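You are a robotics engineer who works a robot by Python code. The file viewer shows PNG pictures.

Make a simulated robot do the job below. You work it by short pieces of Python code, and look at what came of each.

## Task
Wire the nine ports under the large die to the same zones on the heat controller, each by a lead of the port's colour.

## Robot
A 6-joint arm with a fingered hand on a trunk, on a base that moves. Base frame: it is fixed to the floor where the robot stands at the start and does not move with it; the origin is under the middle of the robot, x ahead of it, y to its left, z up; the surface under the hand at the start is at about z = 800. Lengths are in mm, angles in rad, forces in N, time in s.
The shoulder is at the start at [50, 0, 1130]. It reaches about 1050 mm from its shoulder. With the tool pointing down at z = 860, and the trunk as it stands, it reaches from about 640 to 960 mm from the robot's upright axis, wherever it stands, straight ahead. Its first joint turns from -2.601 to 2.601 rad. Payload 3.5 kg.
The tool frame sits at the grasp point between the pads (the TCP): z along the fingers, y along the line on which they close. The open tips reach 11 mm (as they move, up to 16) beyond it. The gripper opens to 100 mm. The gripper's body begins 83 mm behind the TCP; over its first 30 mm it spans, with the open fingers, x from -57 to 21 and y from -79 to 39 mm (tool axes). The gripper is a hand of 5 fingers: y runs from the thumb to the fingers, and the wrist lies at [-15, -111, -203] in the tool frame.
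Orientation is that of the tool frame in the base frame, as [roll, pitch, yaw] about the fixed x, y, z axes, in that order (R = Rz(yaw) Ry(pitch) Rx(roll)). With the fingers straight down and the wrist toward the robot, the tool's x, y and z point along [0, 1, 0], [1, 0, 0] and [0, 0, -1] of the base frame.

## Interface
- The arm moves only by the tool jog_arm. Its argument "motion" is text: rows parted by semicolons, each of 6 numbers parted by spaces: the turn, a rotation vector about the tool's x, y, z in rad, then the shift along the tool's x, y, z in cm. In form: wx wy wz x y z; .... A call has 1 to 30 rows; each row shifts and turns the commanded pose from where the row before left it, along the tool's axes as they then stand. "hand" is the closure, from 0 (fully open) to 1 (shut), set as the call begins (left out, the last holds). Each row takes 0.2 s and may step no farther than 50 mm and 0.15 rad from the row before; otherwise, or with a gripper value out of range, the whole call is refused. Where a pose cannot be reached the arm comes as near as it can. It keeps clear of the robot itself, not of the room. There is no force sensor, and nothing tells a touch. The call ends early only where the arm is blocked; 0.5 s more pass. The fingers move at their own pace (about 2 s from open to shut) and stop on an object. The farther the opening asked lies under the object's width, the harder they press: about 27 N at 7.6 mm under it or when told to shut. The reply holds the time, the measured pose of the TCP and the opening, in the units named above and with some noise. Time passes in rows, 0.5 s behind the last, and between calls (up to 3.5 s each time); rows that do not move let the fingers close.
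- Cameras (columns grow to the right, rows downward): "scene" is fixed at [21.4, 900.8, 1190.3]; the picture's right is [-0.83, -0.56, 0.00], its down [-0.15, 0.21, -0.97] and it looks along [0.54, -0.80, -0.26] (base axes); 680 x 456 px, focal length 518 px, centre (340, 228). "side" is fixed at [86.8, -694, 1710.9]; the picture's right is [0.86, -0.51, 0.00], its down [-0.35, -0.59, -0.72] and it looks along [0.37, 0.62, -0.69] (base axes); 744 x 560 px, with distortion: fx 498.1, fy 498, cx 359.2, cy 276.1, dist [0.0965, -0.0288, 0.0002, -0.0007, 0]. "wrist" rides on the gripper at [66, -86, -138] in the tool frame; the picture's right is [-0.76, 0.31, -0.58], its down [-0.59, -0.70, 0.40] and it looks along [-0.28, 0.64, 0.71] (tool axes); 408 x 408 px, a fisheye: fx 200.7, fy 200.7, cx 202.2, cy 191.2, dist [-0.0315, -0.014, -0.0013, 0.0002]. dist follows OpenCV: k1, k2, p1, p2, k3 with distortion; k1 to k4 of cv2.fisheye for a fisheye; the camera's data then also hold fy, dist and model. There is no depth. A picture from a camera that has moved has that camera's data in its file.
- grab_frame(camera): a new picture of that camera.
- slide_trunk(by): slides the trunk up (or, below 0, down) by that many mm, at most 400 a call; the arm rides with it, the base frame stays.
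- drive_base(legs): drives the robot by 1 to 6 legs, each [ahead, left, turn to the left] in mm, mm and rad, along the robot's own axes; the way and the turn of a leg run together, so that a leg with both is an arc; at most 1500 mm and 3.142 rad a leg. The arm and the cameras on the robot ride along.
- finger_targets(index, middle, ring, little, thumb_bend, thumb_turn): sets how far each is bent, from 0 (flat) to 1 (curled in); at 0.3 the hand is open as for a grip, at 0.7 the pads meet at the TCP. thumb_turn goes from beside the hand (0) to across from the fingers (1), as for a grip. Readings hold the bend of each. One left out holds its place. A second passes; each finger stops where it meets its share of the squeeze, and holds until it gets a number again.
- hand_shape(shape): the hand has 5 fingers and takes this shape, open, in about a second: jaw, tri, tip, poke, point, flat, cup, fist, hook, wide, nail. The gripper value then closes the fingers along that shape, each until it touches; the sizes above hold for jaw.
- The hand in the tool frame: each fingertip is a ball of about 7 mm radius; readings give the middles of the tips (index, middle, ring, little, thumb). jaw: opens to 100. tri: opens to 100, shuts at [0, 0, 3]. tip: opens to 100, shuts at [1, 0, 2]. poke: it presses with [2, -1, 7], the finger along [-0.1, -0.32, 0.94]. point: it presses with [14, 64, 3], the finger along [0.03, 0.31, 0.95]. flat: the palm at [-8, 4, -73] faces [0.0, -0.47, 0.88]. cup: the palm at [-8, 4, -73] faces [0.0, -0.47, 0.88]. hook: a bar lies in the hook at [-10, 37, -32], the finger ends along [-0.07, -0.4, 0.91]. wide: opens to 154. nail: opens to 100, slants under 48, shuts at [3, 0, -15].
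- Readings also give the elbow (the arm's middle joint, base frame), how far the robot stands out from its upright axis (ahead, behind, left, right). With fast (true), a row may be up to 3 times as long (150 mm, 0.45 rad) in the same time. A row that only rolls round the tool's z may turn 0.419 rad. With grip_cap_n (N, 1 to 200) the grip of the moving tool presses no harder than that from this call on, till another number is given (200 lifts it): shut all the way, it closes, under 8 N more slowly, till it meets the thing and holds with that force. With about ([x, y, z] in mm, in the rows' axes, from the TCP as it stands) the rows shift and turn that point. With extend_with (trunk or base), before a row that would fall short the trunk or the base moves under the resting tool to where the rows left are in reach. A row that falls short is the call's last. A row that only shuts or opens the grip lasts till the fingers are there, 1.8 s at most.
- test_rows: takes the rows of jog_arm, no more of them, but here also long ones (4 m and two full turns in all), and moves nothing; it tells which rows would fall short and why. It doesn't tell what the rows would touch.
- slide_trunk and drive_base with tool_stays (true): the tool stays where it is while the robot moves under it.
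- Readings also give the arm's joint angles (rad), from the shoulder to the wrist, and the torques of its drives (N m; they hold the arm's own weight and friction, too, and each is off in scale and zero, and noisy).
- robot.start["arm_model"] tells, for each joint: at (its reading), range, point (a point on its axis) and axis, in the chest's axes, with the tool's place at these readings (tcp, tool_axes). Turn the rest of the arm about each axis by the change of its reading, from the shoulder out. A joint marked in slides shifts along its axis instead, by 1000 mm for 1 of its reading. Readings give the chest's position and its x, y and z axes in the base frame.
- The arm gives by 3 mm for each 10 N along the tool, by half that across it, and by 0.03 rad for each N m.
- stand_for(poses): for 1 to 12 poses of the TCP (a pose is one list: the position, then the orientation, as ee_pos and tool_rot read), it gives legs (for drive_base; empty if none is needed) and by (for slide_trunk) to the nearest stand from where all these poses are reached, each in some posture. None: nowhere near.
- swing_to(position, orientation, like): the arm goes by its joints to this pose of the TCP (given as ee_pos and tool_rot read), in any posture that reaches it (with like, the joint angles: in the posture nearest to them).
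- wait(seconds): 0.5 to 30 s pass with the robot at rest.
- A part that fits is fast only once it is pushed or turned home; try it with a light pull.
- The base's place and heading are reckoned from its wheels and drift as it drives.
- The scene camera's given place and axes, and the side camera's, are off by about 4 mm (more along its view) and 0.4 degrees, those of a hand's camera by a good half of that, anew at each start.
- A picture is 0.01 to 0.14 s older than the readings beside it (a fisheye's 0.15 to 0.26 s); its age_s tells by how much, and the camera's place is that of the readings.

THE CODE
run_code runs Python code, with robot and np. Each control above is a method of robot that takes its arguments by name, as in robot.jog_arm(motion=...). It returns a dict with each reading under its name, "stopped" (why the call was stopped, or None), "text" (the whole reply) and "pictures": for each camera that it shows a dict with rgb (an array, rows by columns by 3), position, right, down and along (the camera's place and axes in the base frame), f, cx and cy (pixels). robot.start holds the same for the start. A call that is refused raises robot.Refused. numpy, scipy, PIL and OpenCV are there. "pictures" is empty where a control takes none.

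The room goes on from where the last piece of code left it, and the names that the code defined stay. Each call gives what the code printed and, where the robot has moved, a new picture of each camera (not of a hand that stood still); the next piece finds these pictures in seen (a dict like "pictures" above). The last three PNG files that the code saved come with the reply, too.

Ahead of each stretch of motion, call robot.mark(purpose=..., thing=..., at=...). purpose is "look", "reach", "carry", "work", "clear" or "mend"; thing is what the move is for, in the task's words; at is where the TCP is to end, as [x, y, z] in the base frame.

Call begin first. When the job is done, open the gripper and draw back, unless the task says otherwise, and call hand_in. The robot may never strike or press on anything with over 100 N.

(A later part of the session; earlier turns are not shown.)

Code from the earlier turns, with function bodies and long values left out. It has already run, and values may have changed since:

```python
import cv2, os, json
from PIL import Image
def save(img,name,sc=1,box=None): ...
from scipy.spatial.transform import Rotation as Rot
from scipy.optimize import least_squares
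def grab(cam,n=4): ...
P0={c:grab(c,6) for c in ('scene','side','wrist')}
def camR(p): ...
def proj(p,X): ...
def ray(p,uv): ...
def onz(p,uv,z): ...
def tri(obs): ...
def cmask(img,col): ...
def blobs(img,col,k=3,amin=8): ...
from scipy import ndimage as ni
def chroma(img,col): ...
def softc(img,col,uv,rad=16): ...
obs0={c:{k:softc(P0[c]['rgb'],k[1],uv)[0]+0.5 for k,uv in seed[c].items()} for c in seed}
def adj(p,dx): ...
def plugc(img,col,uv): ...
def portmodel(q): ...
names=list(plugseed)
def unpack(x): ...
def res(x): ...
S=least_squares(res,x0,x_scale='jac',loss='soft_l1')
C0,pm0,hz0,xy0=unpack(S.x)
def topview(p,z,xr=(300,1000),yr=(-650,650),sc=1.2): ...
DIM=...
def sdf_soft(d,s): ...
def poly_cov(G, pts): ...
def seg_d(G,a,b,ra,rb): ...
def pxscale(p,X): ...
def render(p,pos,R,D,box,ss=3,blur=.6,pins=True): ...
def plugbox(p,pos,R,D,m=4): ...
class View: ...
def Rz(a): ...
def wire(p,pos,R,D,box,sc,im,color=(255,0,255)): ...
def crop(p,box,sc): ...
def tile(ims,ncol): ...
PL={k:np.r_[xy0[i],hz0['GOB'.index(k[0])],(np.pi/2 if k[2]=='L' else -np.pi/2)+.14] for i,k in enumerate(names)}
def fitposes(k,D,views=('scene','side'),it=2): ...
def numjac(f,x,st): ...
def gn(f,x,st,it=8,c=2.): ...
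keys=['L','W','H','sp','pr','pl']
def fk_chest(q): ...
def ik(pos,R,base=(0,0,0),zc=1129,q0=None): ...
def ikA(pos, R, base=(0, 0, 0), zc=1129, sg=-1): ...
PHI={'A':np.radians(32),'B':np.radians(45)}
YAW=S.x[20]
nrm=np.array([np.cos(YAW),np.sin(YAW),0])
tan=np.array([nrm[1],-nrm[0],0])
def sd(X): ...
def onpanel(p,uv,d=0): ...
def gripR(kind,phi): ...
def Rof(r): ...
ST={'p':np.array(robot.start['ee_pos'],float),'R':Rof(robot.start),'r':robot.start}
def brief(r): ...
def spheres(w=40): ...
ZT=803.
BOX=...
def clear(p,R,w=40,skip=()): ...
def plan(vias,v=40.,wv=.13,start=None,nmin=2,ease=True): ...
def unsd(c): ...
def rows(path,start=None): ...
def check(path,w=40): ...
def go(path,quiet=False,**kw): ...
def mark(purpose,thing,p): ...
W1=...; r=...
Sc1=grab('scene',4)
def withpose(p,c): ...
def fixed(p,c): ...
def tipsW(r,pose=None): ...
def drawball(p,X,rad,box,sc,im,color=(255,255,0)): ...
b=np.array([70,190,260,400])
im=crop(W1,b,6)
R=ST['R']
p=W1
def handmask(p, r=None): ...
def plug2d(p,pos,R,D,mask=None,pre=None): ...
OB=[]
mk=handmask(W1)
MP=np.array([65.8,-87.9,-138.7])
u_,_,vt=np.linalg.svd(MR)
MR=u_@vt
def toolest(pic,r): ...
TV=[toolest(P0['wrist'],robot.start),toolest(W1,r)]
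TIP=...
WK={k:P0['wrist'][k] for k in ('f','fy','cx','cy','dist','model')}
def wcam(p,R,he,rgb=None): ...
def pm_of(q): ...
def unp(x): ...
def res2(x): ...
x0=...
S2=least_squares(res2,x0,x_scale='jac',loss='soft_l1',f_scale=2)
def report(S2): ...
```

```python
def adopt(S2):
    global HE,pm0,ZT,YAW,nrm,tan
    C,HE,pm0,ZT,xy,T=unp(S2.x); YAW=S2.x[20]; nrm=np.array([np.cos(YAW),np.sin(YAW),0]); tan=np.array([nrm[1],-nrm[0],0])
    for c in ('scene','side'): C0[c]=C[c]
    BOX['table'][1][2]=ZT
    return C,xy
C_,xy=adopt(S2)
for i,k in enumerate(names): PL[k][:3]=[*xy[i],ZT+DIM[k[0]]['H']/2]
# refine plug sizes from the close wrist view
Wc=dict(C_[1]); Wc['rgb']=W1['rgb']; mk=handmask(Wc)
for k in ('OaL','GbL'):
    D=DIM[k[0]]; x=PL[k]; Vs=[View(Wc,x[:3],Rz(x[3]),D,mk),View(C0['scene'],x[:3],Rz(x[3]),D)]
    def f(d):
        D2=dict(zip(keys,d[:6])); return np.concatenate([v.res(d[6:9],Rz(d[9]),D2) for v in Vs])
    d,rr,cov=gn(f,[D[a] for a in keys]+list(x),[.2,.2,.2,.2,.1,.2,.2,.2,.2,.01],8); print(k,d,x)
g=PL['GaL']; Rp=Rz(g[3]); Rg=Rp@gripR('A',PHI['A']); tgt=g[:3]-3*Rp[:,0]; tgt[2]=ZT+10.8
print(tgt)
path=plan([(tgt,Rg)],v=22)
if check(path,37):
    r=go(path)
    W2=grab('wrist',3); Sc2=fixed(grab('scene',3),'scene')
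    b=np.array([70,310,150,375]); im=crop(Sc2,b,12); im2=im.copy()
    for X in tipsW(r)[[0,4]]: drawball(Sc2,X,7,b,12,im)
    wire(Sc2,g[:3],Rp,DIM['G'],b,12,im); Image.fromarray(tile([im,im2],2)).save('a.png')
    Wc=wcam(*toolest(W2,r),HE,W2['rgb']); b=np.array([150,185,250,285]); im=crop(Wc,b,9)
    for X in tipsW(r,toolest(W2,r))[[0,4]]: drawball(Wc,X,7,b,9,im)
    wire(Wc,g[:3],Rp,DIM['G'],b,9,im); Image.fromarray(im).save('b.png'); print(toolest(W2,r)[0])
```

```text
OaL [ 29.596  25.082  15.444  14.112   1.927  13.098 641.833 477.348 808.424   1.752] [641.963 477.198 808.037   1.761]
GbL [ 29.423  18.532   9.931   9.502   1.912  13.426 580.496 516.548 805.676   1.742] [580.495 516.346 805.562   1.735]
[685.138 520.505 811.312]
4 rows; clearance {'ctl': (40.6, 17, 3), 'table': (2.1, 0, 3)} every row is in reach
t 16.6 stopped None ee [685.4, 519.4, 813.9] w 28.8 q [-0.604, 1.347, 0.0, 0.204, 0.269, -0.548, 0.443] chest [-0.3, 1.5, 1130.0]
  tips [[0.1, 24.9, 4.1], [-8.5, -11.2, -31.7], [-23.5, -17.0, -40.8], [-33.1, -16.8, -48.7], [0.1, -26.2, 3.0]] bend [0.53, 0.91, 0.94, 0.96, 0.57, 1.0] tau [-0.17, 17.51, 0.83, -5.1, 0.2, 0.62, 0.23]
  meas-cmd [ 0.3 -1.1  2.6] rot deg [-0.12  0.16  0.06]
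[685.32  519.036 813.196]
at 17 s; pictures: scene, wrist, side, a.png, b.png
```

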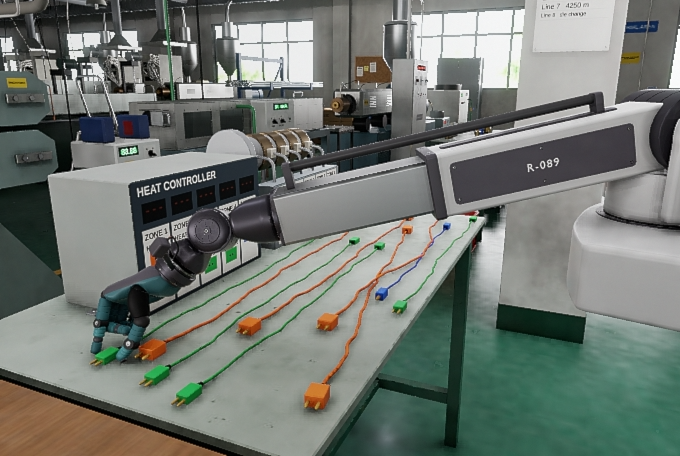

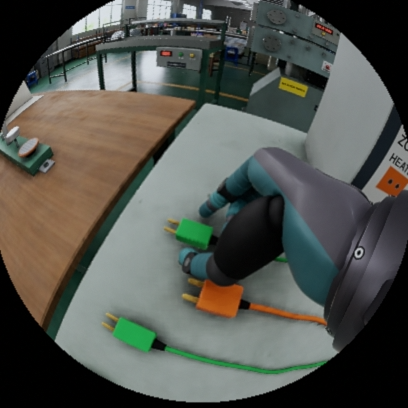

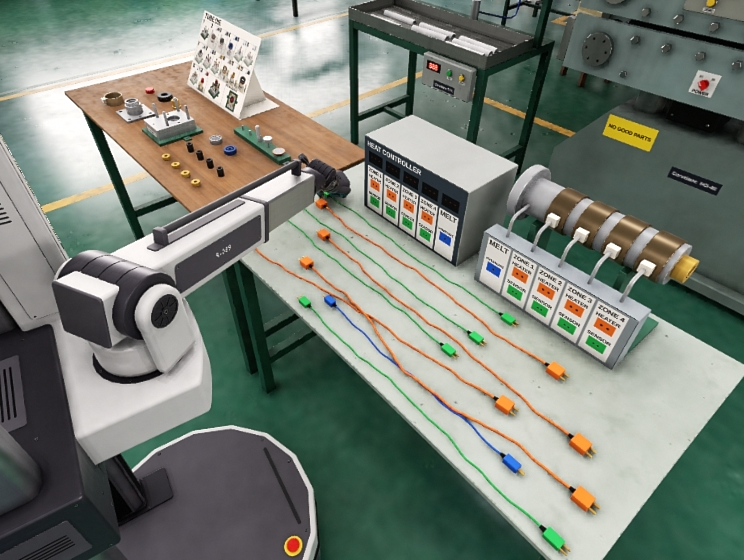

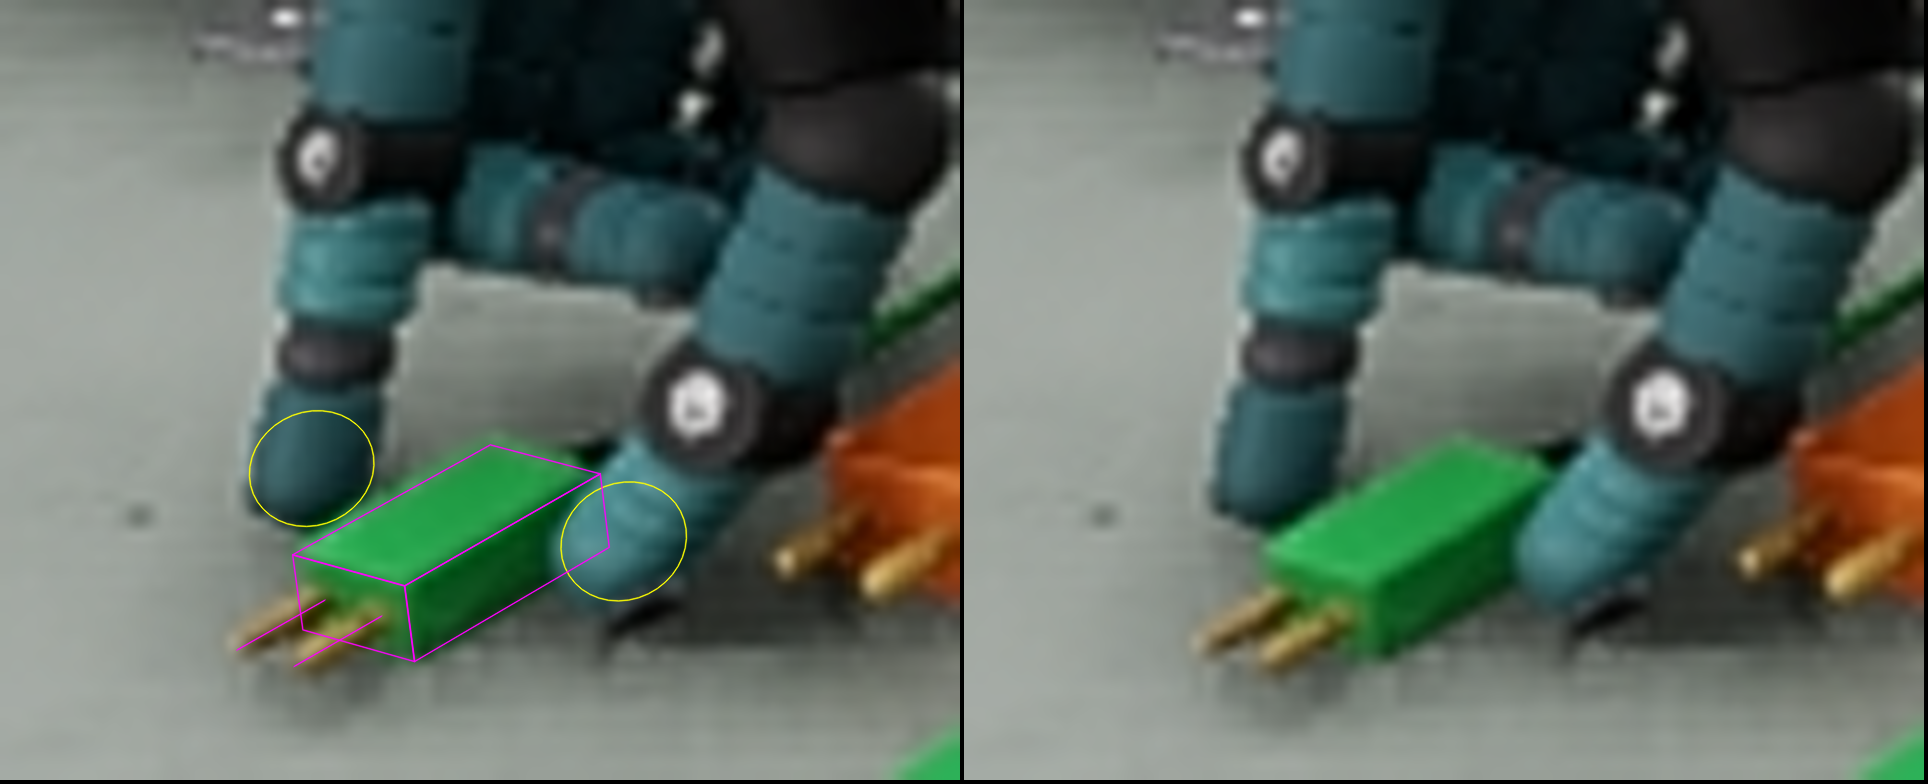

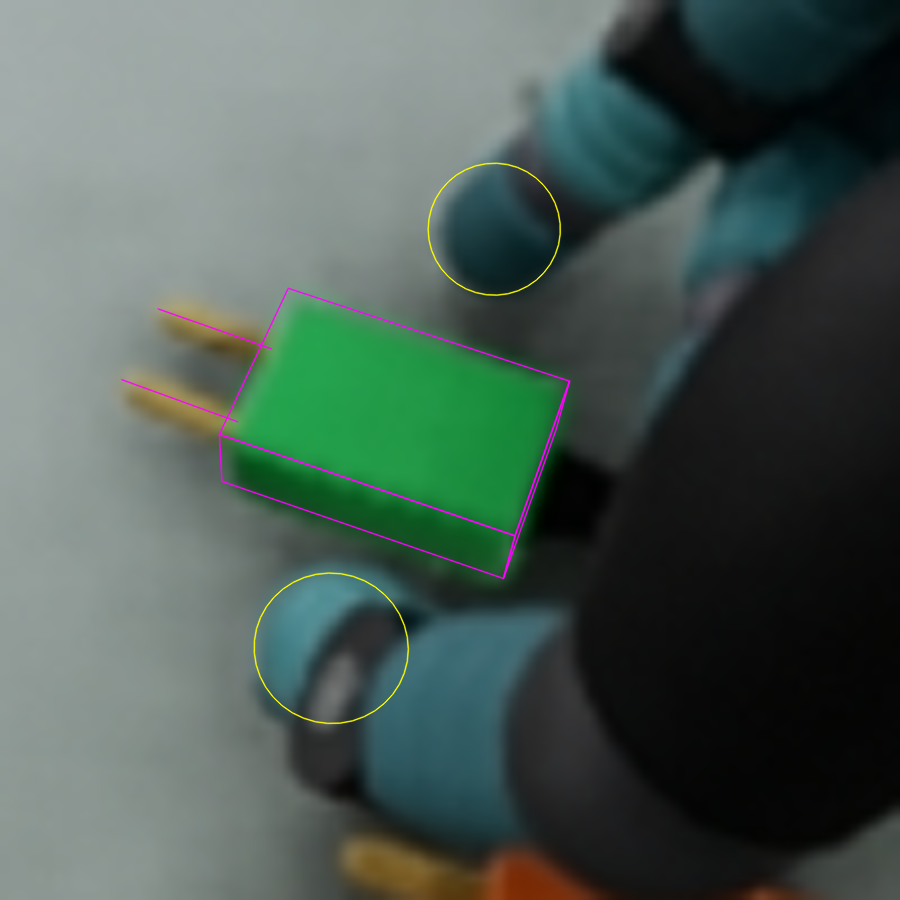

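```python
def toolpic(pic):
    R1=camR(pic).T@MR; return pic['position']-R1@MP,R1
for p in W2['all']+[seen['wrist']]: print(toolpic(p)[0])
r=robot.wait(seconds=.5); brief(r)
p=grab('wrist',1); print(toolpic(p)[0])
```

```text
[685.241 518.672 812.493]
[685.241 518.672 812.493]
[685.241 518.672 812.493]
[685.241 518.672 812.493]
t 17.6 stopped None ee [685.4, 519.4, 813.5] w 31.4 q [-0.604, 1.347, 0.0, 0.206, 0.269, -0.548, 0.443] chest [-0.3, 1.6, 1130.0]
  tips [[0.1, 24.9, 4.1], [-8.5, -11.2, -31.7], [-23.5, -17.0, -40.8], [-33.1, -16.8, -48.7], [0.8, -26.4, 1.9]] bend [0.53, 0.91, 0.94, 0.96, 0.55, 1.0] tau [-0.1, 18.45, 0.92, -5.41, 0.29, 0.71, 0.21]
  meas-cmd [ 0.3 -1.1  2.2] rot deg [-0.23  0.14  0.06]
[685.232 518.685 812.345]
at 18 s; pictures: scene, wrist, side
```

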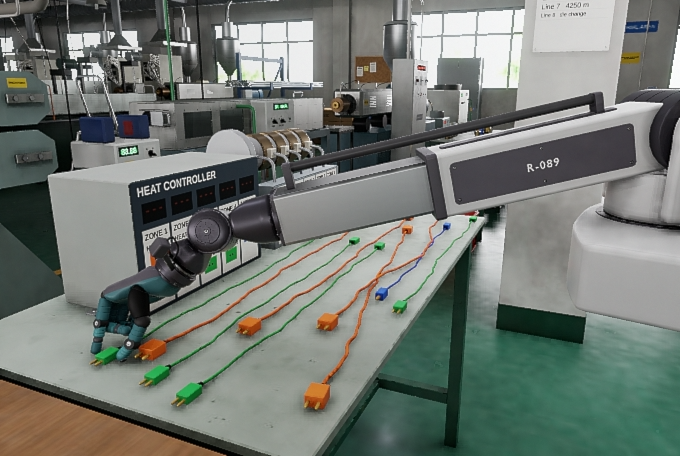

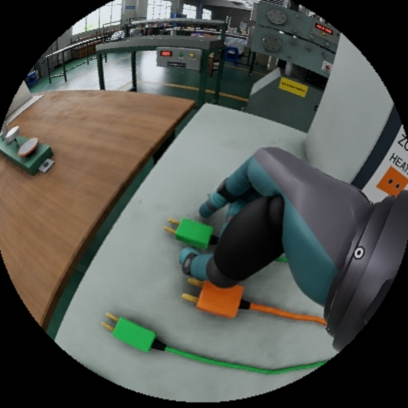

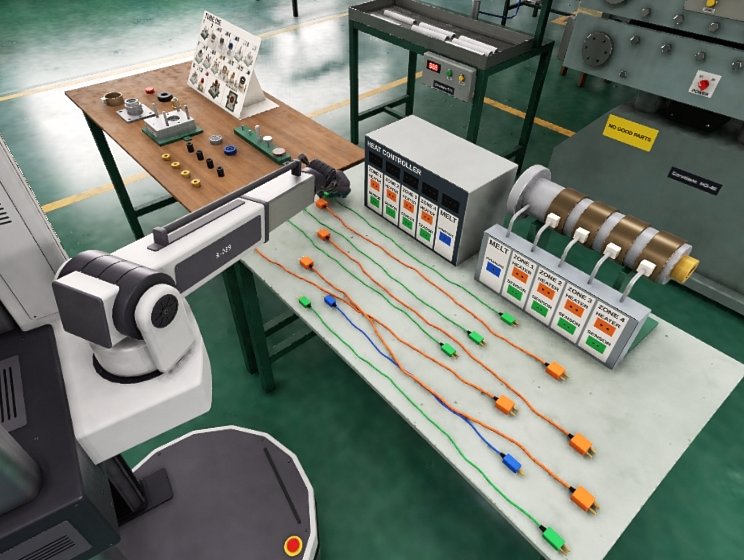

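```python
Sc3=fixed(grab('scene',6),'scene'); W3=grab('wrist',4)
def gam(im,g=.7): return (255*(im/255.)**g).astype(np.uint8)
ims=[gam(crop(Sc1,np.array([100,305,140,345]),16)),gam(crop(Sc2,np.array([105,330,145,370]),16)),gam(crop(Sc3,np.array([105,330,145,370]),16))]
ims+=[gam(crop(p,np.array([170,235,220,285]),13)) for p in (W1,W2,W3)]
Image.fromarray(tile(ims,3)).save('a.png')
```

```text
at 18 s; pictures: a.png
```

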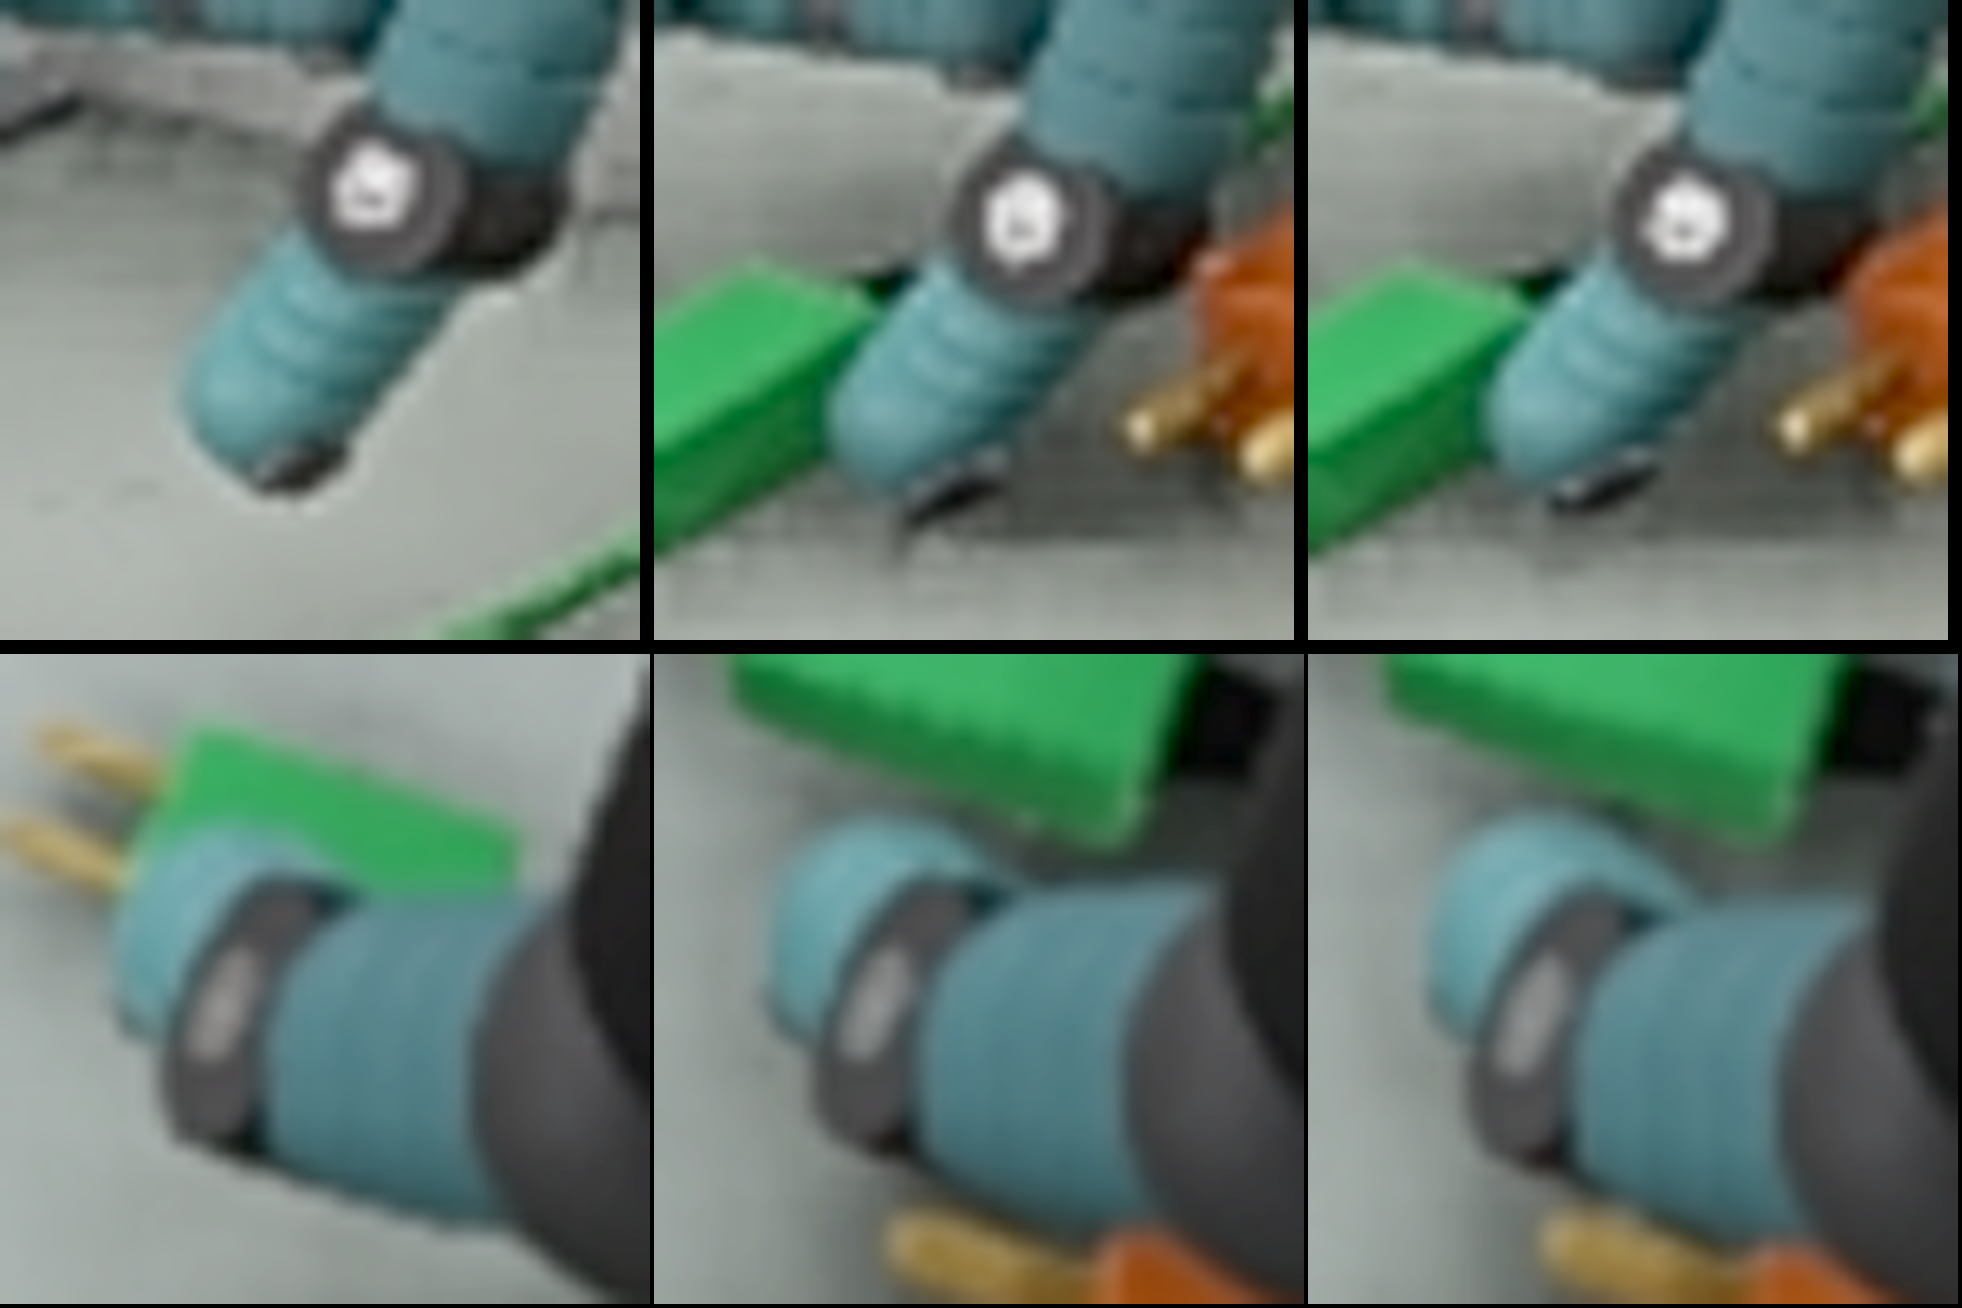

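```python
r=go([(ST['p'],ST['R'])],hand=1.0)
def look(r,n=3,nside=0):
    Wp=grab('wrist',n); T=toolpic(Wp); Wc=wcam(*T,HE,Wp['rgb']); Sc=fixed(grab('scene',n),'scene')
    out=dict(T=T,w=Wc,scene=Sc,r=r,raw=Wp,cmd=(ST['p'].copy(),ST['R'].copy()))
    if nside: out['side']=fixed(grab('side',nside),'side')
    return out
def around(p,X,hw,hh=None):
    q=np.round(proj(p,X)).astype(int); hh=hh or hw; return np.array([q[0]-hw,q[1]-hh,q[0]+hw,q[1]+hh])
L=look(r); print(L['T'][0])
ims=[]
for c,hw,sc in (('scene',32,13),('w',46,9)):
    b=around(L[c],g[:3],hw); im=gam(crop(L[c],b,sc),.8); wire(L[c],g[:3],Rp,DIM['G'],b,sc,im); ims.append(im)
Image.fromarray(tile(ims,2)).save('a.png')
```

```text
t 19.2 stopped None ee [685.4, 519.4, 813.4] w 9.7 q [-0.604, 1.347, 0.0, 0.206, 0.269, -0.548, 0.443] chest [-0.3, 1.6, 1130.0]
  tips [[0.8, 11.5, 2.9], [-9.2, -14.7, -38.2], [-24.1, -18.1, -46.5], [-30.8, -16.8, -56.3], [0.2, -15.0, 2.8]] bend [0.66, 0.95, 0.97, 1.0, 0.64, 1.0] tau [-0.19, 18.54, 0.99, -5.32, 0.3, 0.65, 0.21]
  meas-cmd [ 0.3 -1.1  2.1] rot deg [-0.23  0.14  0.06]
[685.233 518.688 812.346]
at 19 s; pictures: scene, wrist, side, a.png
```

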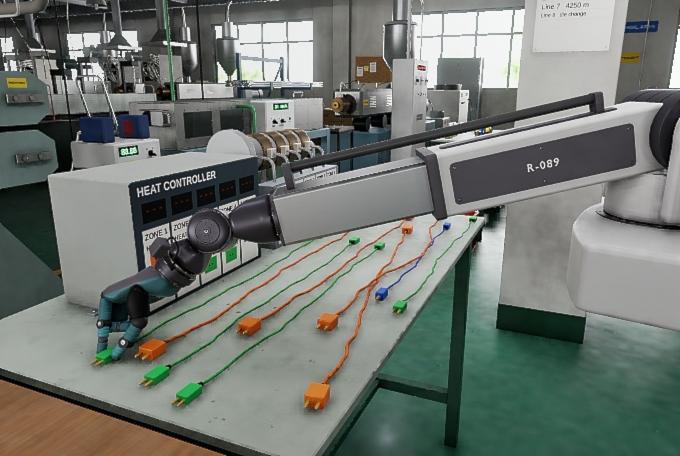

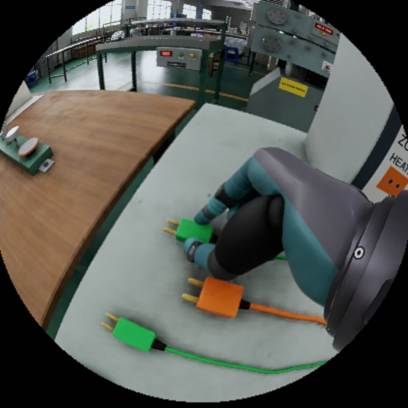

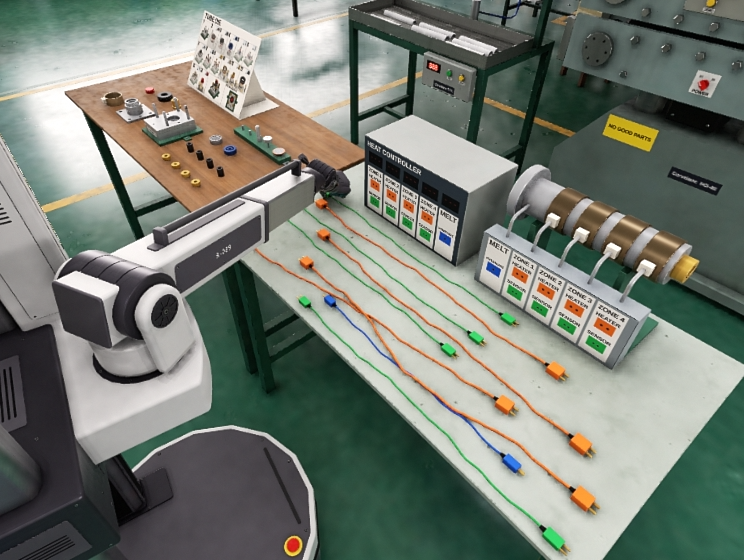

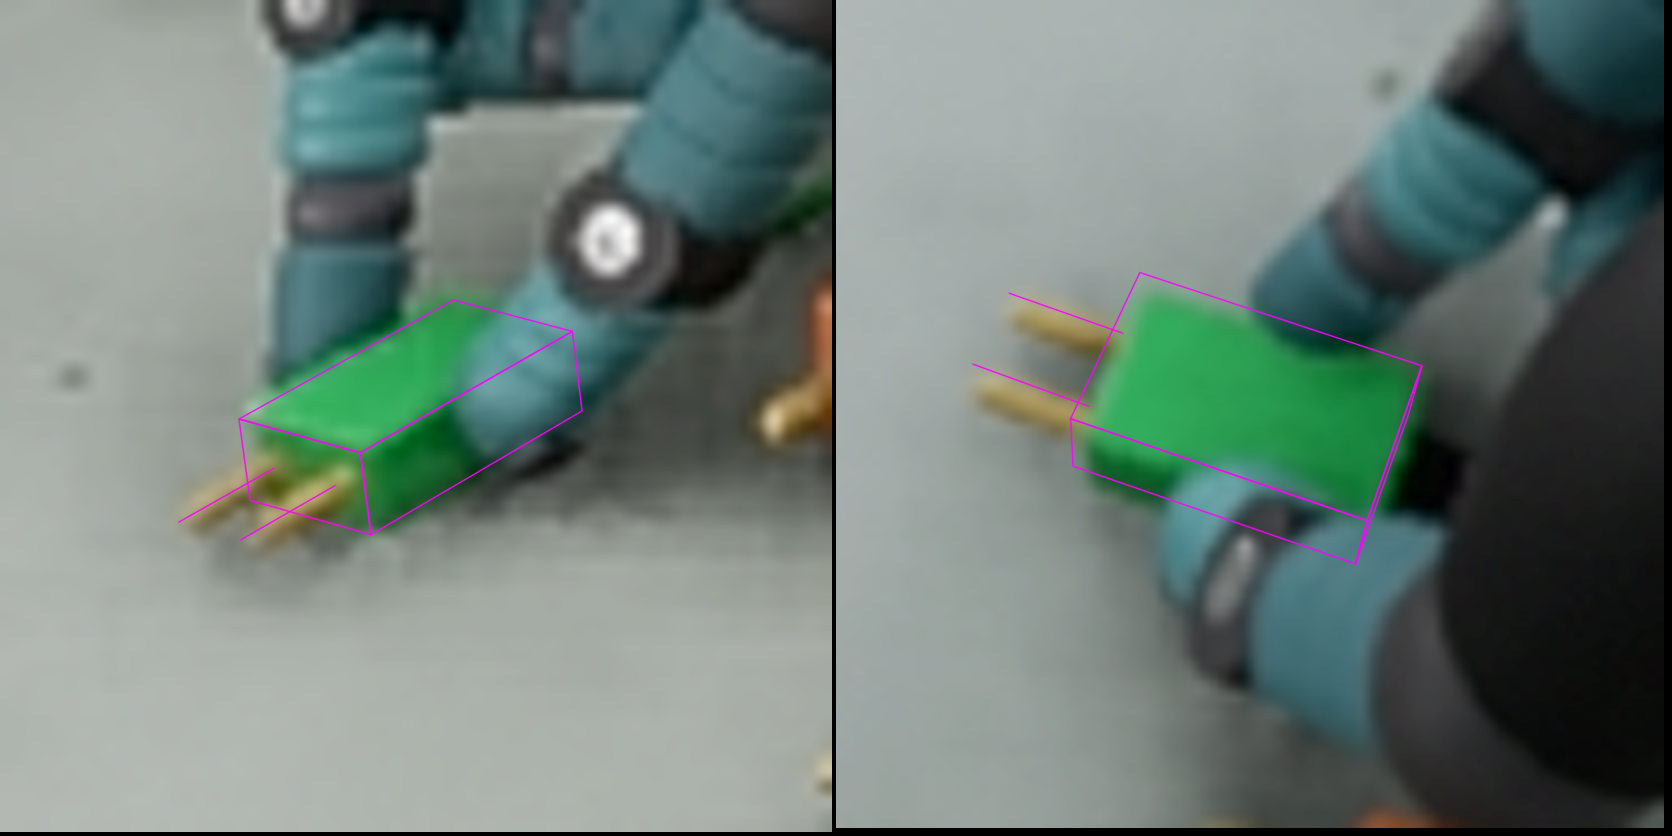

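```python
def rv(x): return Rot.from_rotvec(x).as_matrix()
def fitplug(L,pos,R,D,cs=('w','scene'),prior=None,masks=None,pins=True,it=3,shift=None):
    x=np.zeros(6)
    mk={c:(handmask(L[c]) if masks is None or c not in masks else masks[c]) for c in cs}
    for i in range(it):
        P_=lambda x:(pos+R@x[:3],R@rv(x[3:6]))
        Vs=[View(L[c],*P_(x),D,mk[c],pins=pins) for c in cs]
        pr=np.array(prior if prior is not None else [5,5,5,.3,.3,.3])
        f=lambda x:np.concatenate([v.res(*P_(x),D) for v in Vs]+[x/pr*2])
        x,rr,cov=gn(f,x,[.15,.15,.15,.008,.008,.008],6)
    return P_(x)+(x,np.sqrt(np.diag(cov))*2)
def showplug(L,pos,R,D,name='a.png',cs=('scene','w'),extra=None):
    ims=[]
    for c in cs:
        k=pxscale(L[c],pos); hw=int(45*k)+2; sc=max(int(760/(2*hw)),1)
        b=around(L[c],pos,hw); im=gam(crop(L[c],b,sc),.8); wire(L[c],pos,R,D,b,sc,im)
        if extra: extra(L[c],b,sc,im)
        ims.append(im)
    Image.fromarray(tile(ims,len(ims))).save(name)
def inhand(L,pos,R,kind):
    T=L['T']; G=T[1]@gripR(kind,PHI[kind]).T
    return G.T@(pos-T[0]),Rot.from_matrix(G.T@R).as_rotvec()
DIM['G']=dict(L=29.6,W=18.3,H=10.0,sp=9.4,pr=1.9,pl=13.3); DIM['O']=dict(L=29.6,W=25.1,H=15.3,sp=14.1,pr=2.0,pl=13.2)
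pos,Rq,x,sg=fitplug(L,g[:3],Rp,DIM['G']); a,b=inhand(L,pos,Rq,'A'); print('on table',pos,a,np.degrees(b),sg)
mark('carry','left plug of the first green lead, to controller zone 1 sensor',pm0['Cg1']-18*nrm)
r=go(plan([(ST['p']+[0,0,22]-Rp[:,0]*4,ST['R'])],v=14))
L=look(r); T=L['T']; G=T[1]@gripR('A',PHI['A']).T
pos,Rq,x,sg=fitplug(L,T[0]+G@a,G@rv(b),DIM['G']); a,b=inhand(L,pos,Rq,'A'); print('lifted',pos,a,np.degrees(b),sg,T[0]-ST['p'])
showplug(L,pos,Rq,DIM['G'])
```

```text
on table [683.405 522.192 806.302] [ 3.803  1.159 -6.029] [-2.452 -0.649  2.174] [0.066 0.099 0.133 0.012 0.007 0.003]
t 20.4 stopped None ee [686.8, 514.4, 833.0] w 9.3 q [-0.597, 1.375, 0.0, 0.199, 0.265, -0.578, 0.445] chest [-0.3, 1.6, 1130.0]
  tips [[0.8, 11.5, 2.9], [-7.3, -16.4, -48.8], [-23.7, -19.5, -53.8], [-32.7, -17.2, -62.8], [0.2, -15.0, 2.8]] bend [0.66, 1.0, 1.0, 1.0, 0.64, 1.0] tau [-0.15, 18.19, 1.08, -4.17, 0.34, 0.66, 0.2]
  meas-cmd [ 0.9 -2.2 -0.3] rot deg [-0.23  0.14  0.06]
lifted [687.521 519.593 825.298] [ 4.101 -0.261 -9.6  ] [-4.681  0.393  1.011] [0.063 0.112 0.15  0.014 0.009 0.006] [ 2.158 -1.039  1.594]
at 20 s; pictures: scene, wrist, side, a.png
```

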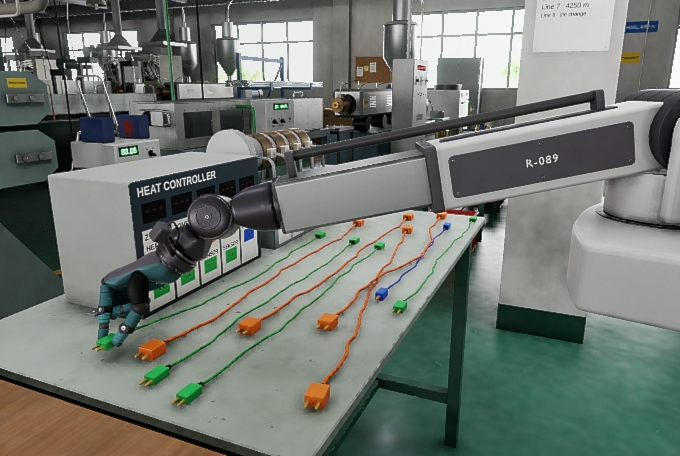

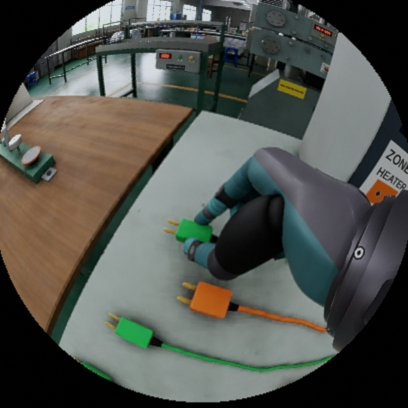

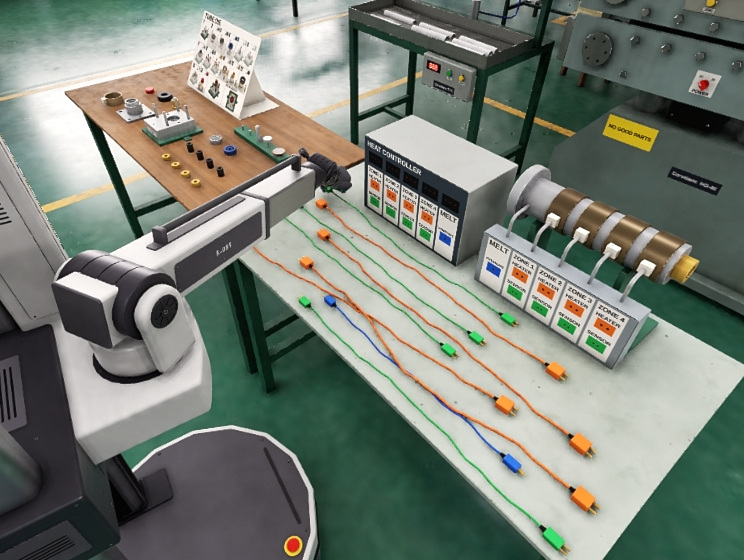

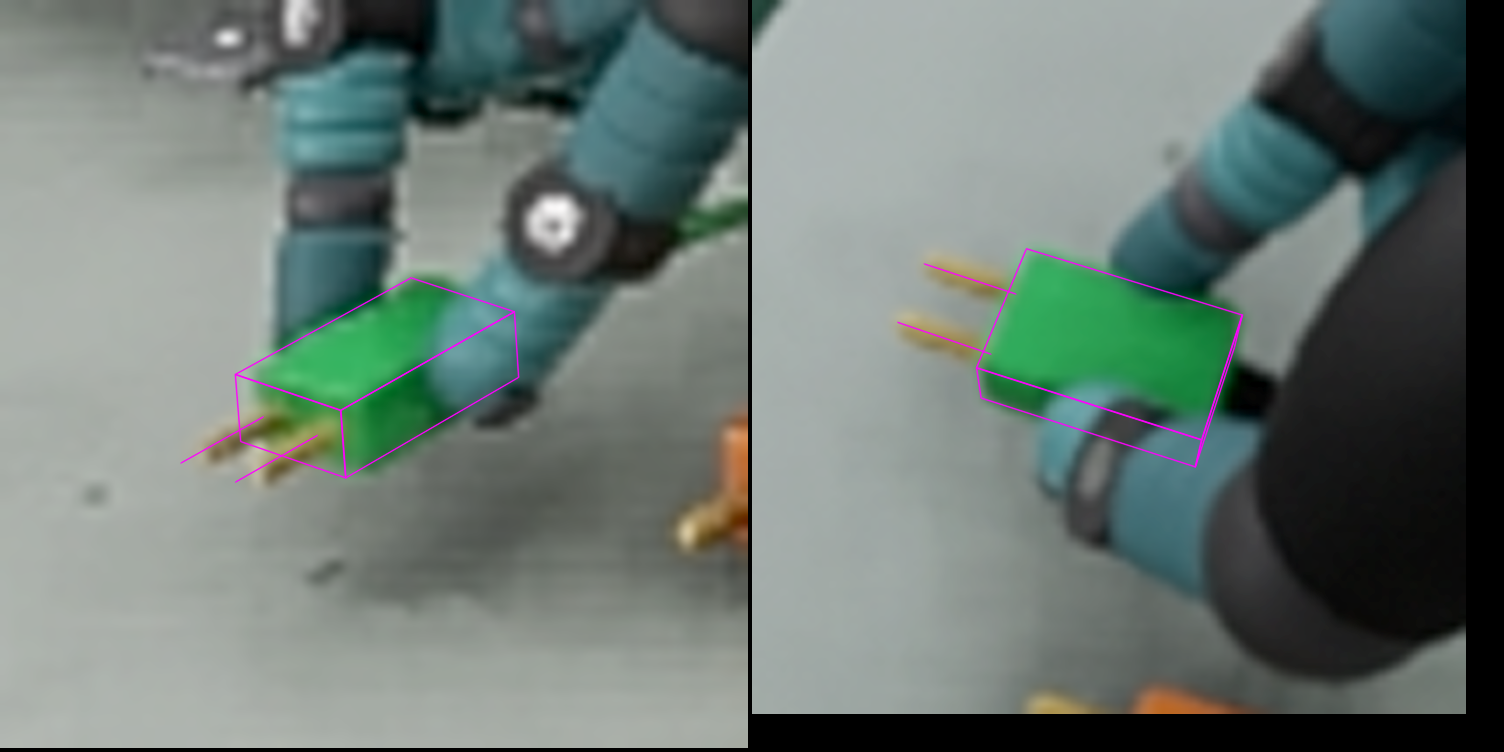

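```python
LK=[L]
def toolfor(pos,R,a,b,kind):
    # tool pose that puts the held plug at (pos,R)
    G=R@rv(b).T; return pos-G@a, G@gripR(kind,PHI[kind])
def portpose(k,gap):
    D=DIM[k[1].upper()]; return pm0[k]-nrm*(D['L']/2+gap),Rz(YAW)
a=np.array([3.8,1.2,-6.3]); b=np.radians([-2,0,1.8])
pe,Re=toolfor(*portpose('Cg1',13.3+20),a,b,'A')
def slerp(Ra,Rb,t): return rv(Rot.from_matrix(Rb@Ra.T).as_rotvec()*t)@Ra
print(sd(ST['p']),sd(pe))
path=plan([(unsd([-110,80,880]),slerp(ST['R'],Re,.35)),(unsd([-25,90,868]),slerp(ST['R'],Re,.88)),(pe,Re)],v=30)
if check(path,15):
    r=go(path); L=look(r,4,4); LK.append(L); print(L['T'][0]-ST['p'])
    save(L['w']['rgb'],'b.png',3)
    pos,Rq=portpose('Cg1',33.3); showplug(L,pos,Rq,DIM['G'],cs=('scene','side'))
```

```text
[-164.765   50.96   833.312] [  1.299  51.939 847.479]
15 rows; clearance {'ctl': (38.5, 17, 0), 'table': (31.6, 0, 0)} every row is in reach
t 23.9 stopped None ee [715.0, 350.7, 847.4] w 9.1 q [-0.686, 1.407, 0.0, 0.218, -0.808, -1.395, 2.459] chest [-0.3, 1.6, 1130.0]
  tips [[0.8, 11.5, 2.9], [-7.9, -15.5, -49.5], [-22.7, -18.7, -54.7], [-32.7, -17.2, -62.8], [1.6, -14.9, 3.2]] bend [0.66, 1.0, 1.0, 1.0, 0.63, 1.0] tau [-0.52, 17.68, 0.91, -4.06, -0.96, -0.38, 0.26]
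  meas-cmd [ 0.9 -2.2 -0.1] rot deg [-0.07 -0.03 -0.14]
[-0.041 -2.24  -0.313]
at 24 s; pictures: scene, wrist, side, b.png, a.png
```

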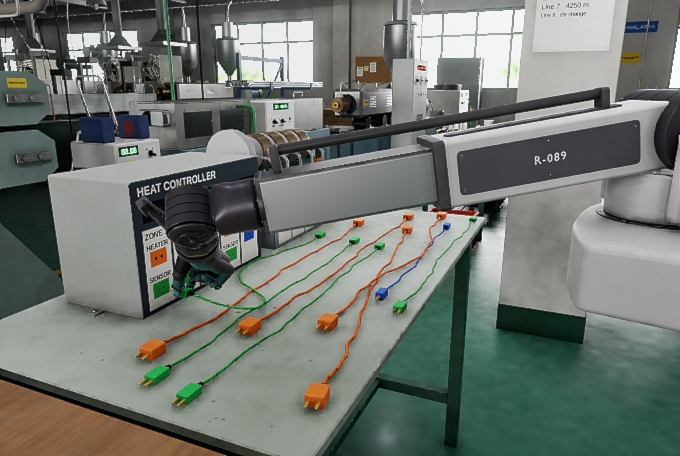

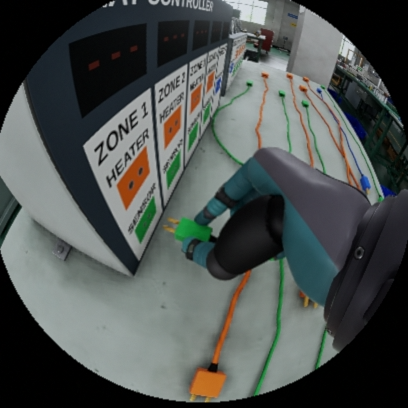

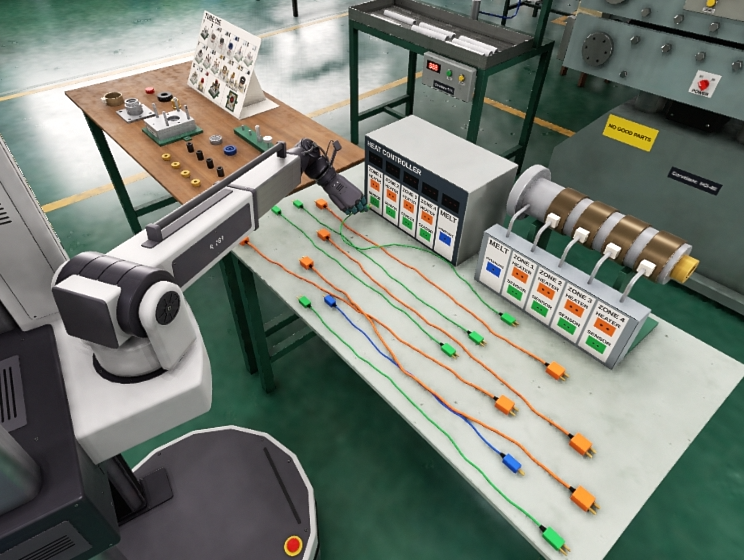

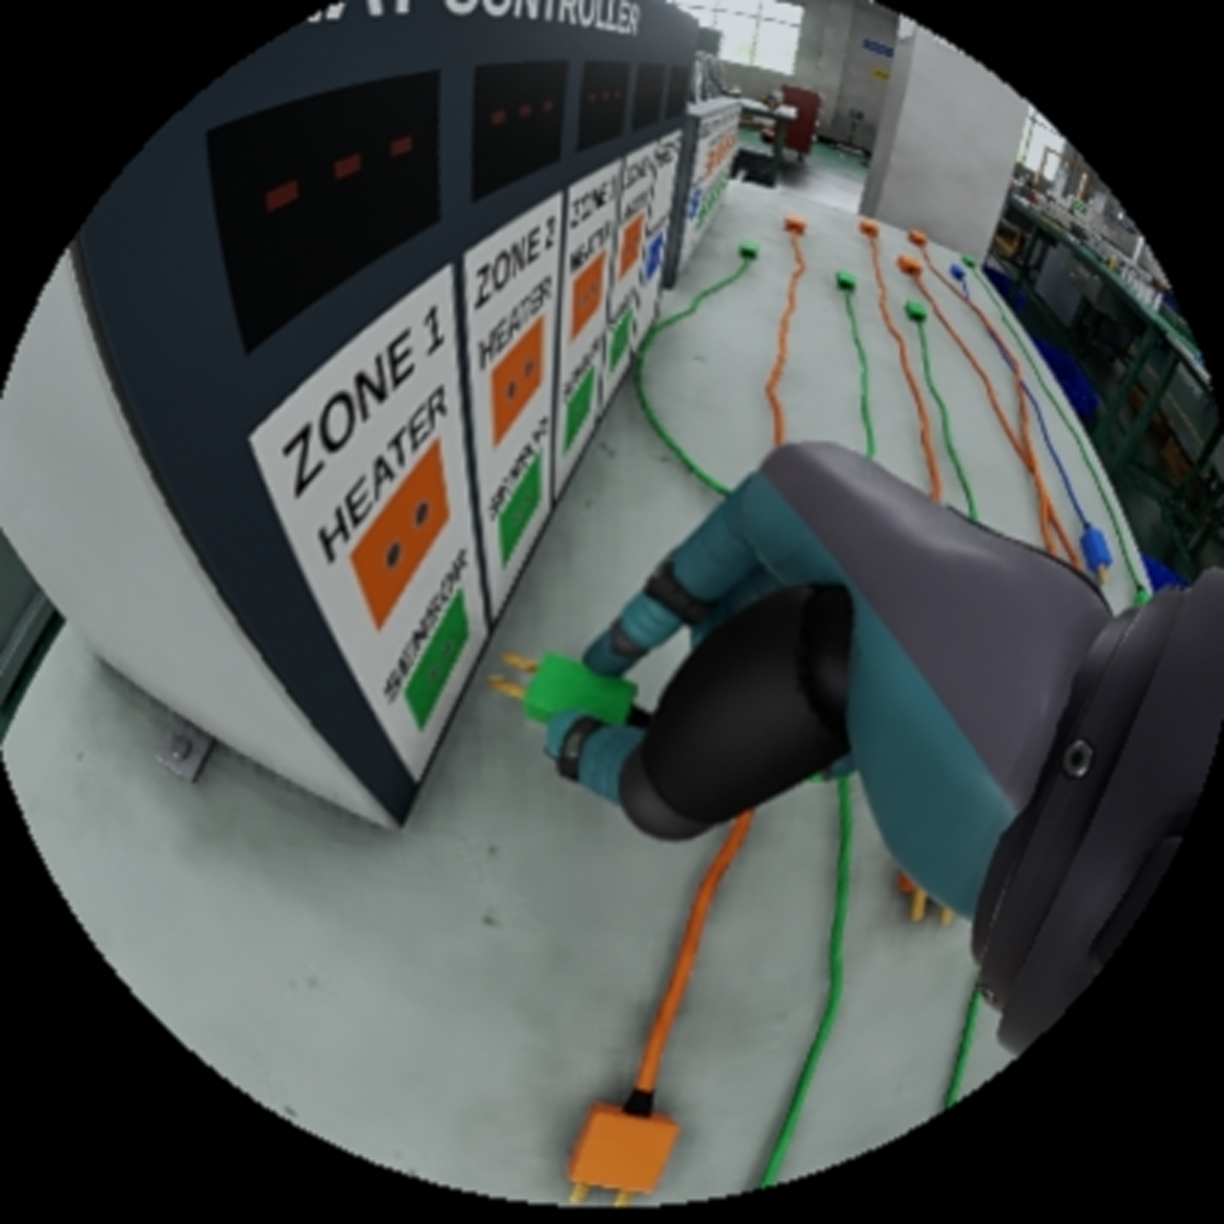

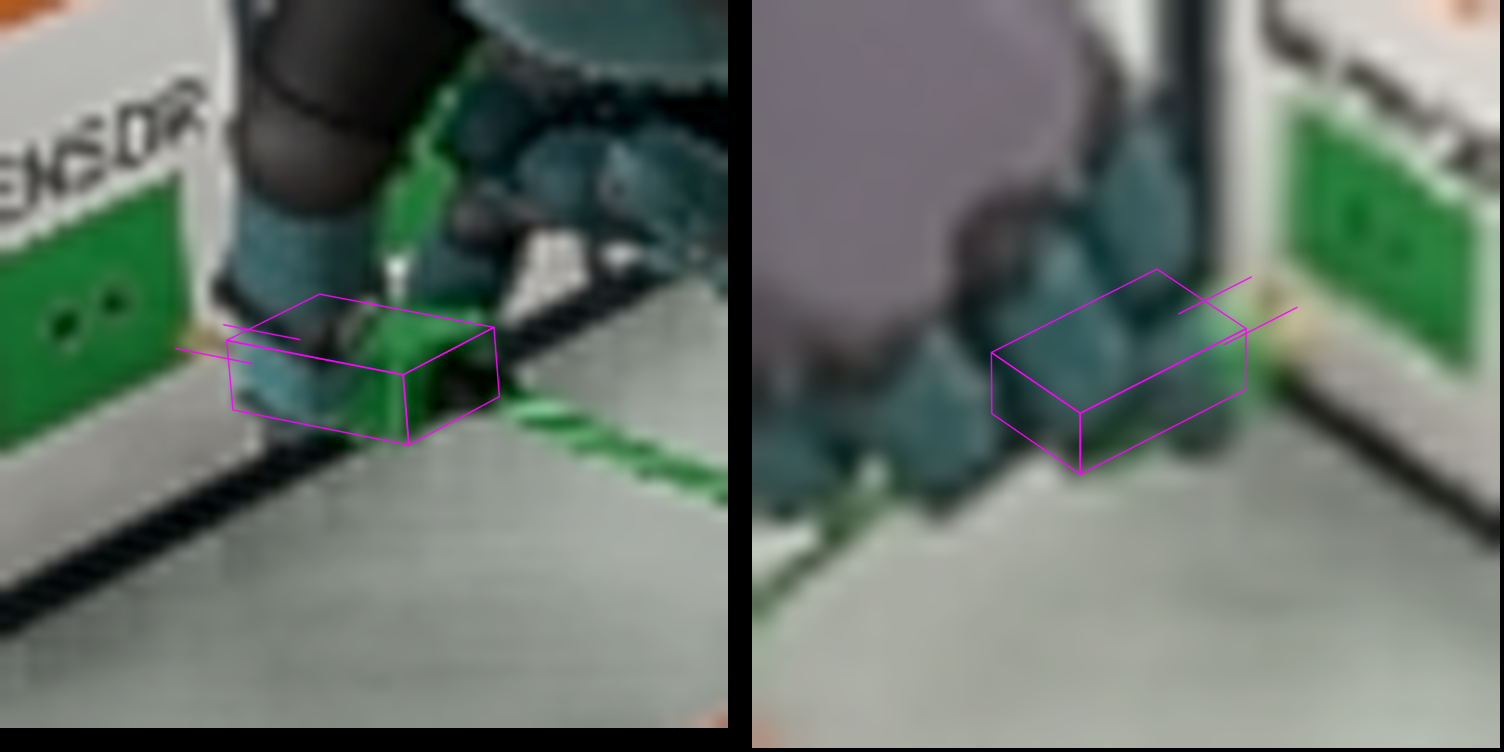

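```python
def SD(c):
    c=np.asarray(c,float); o=pm0['Cg1']; X=o+c[...,0:1]*tan-c[...,1:2]*nrm; X[...,2]=c[...,2]; return X
def rect(p,sr,zr,sc,d=0):
    s_=np.arange(sr[0],sr[1],1/sc)+.5/sc; z=np.arange(zr[1],zr[0],-1/sc)-.5/sc
    Sg,Z=np.meshgrid(s_,z); uv=proj(p,SD(np.stack([Sg,np.full_like(Sg,d),Z],-1))).astype(np.float32)-.5
    return cv2.remap(p['rgb'],uv[...,0],uv[...,1],cv2.INTER_CUBIC)
def grid(im,sr,zr,sc,st=20):
    im=im.copy()
    for s_ in range(int(np.ceil(sr[0]/st))*st,sr[1],st): x=int((s_-sr[0])*sc); im[:8,x]=255; cv2.putText(im,str(s_),(x+2,18),0,.35,(255,255,0))
    for z in range(int(np.ceil(zr[0]/st))*st,zr[1],st): y=min(int((zr[1]-z)*sc),im.shape[0]-1); im[y,:8]=255; cv2.putText(im,str(z),(10,y),0,.35,(255,255,0))
    return im
Wc=wcam(np.array(r['ee_pos']),Rof(r),HE,L['w']['rgb'])
sr,zr=(-60,180),(795,1045)
Image.fromarray(tile([grid(gam(rect(p,sr,zr,3.5)),sr,zr,3.5) for p in (Wc,C0['scene'])],2)).save('a.png')
sr,zr=(380,780),(795,975)
Image.fromarray(grid(gam(rect(C0['side'],sr,zr,4)),sr,zr,4)).save('b.png')
```

```text
at 24 s; pictures: a.png, b.png
```

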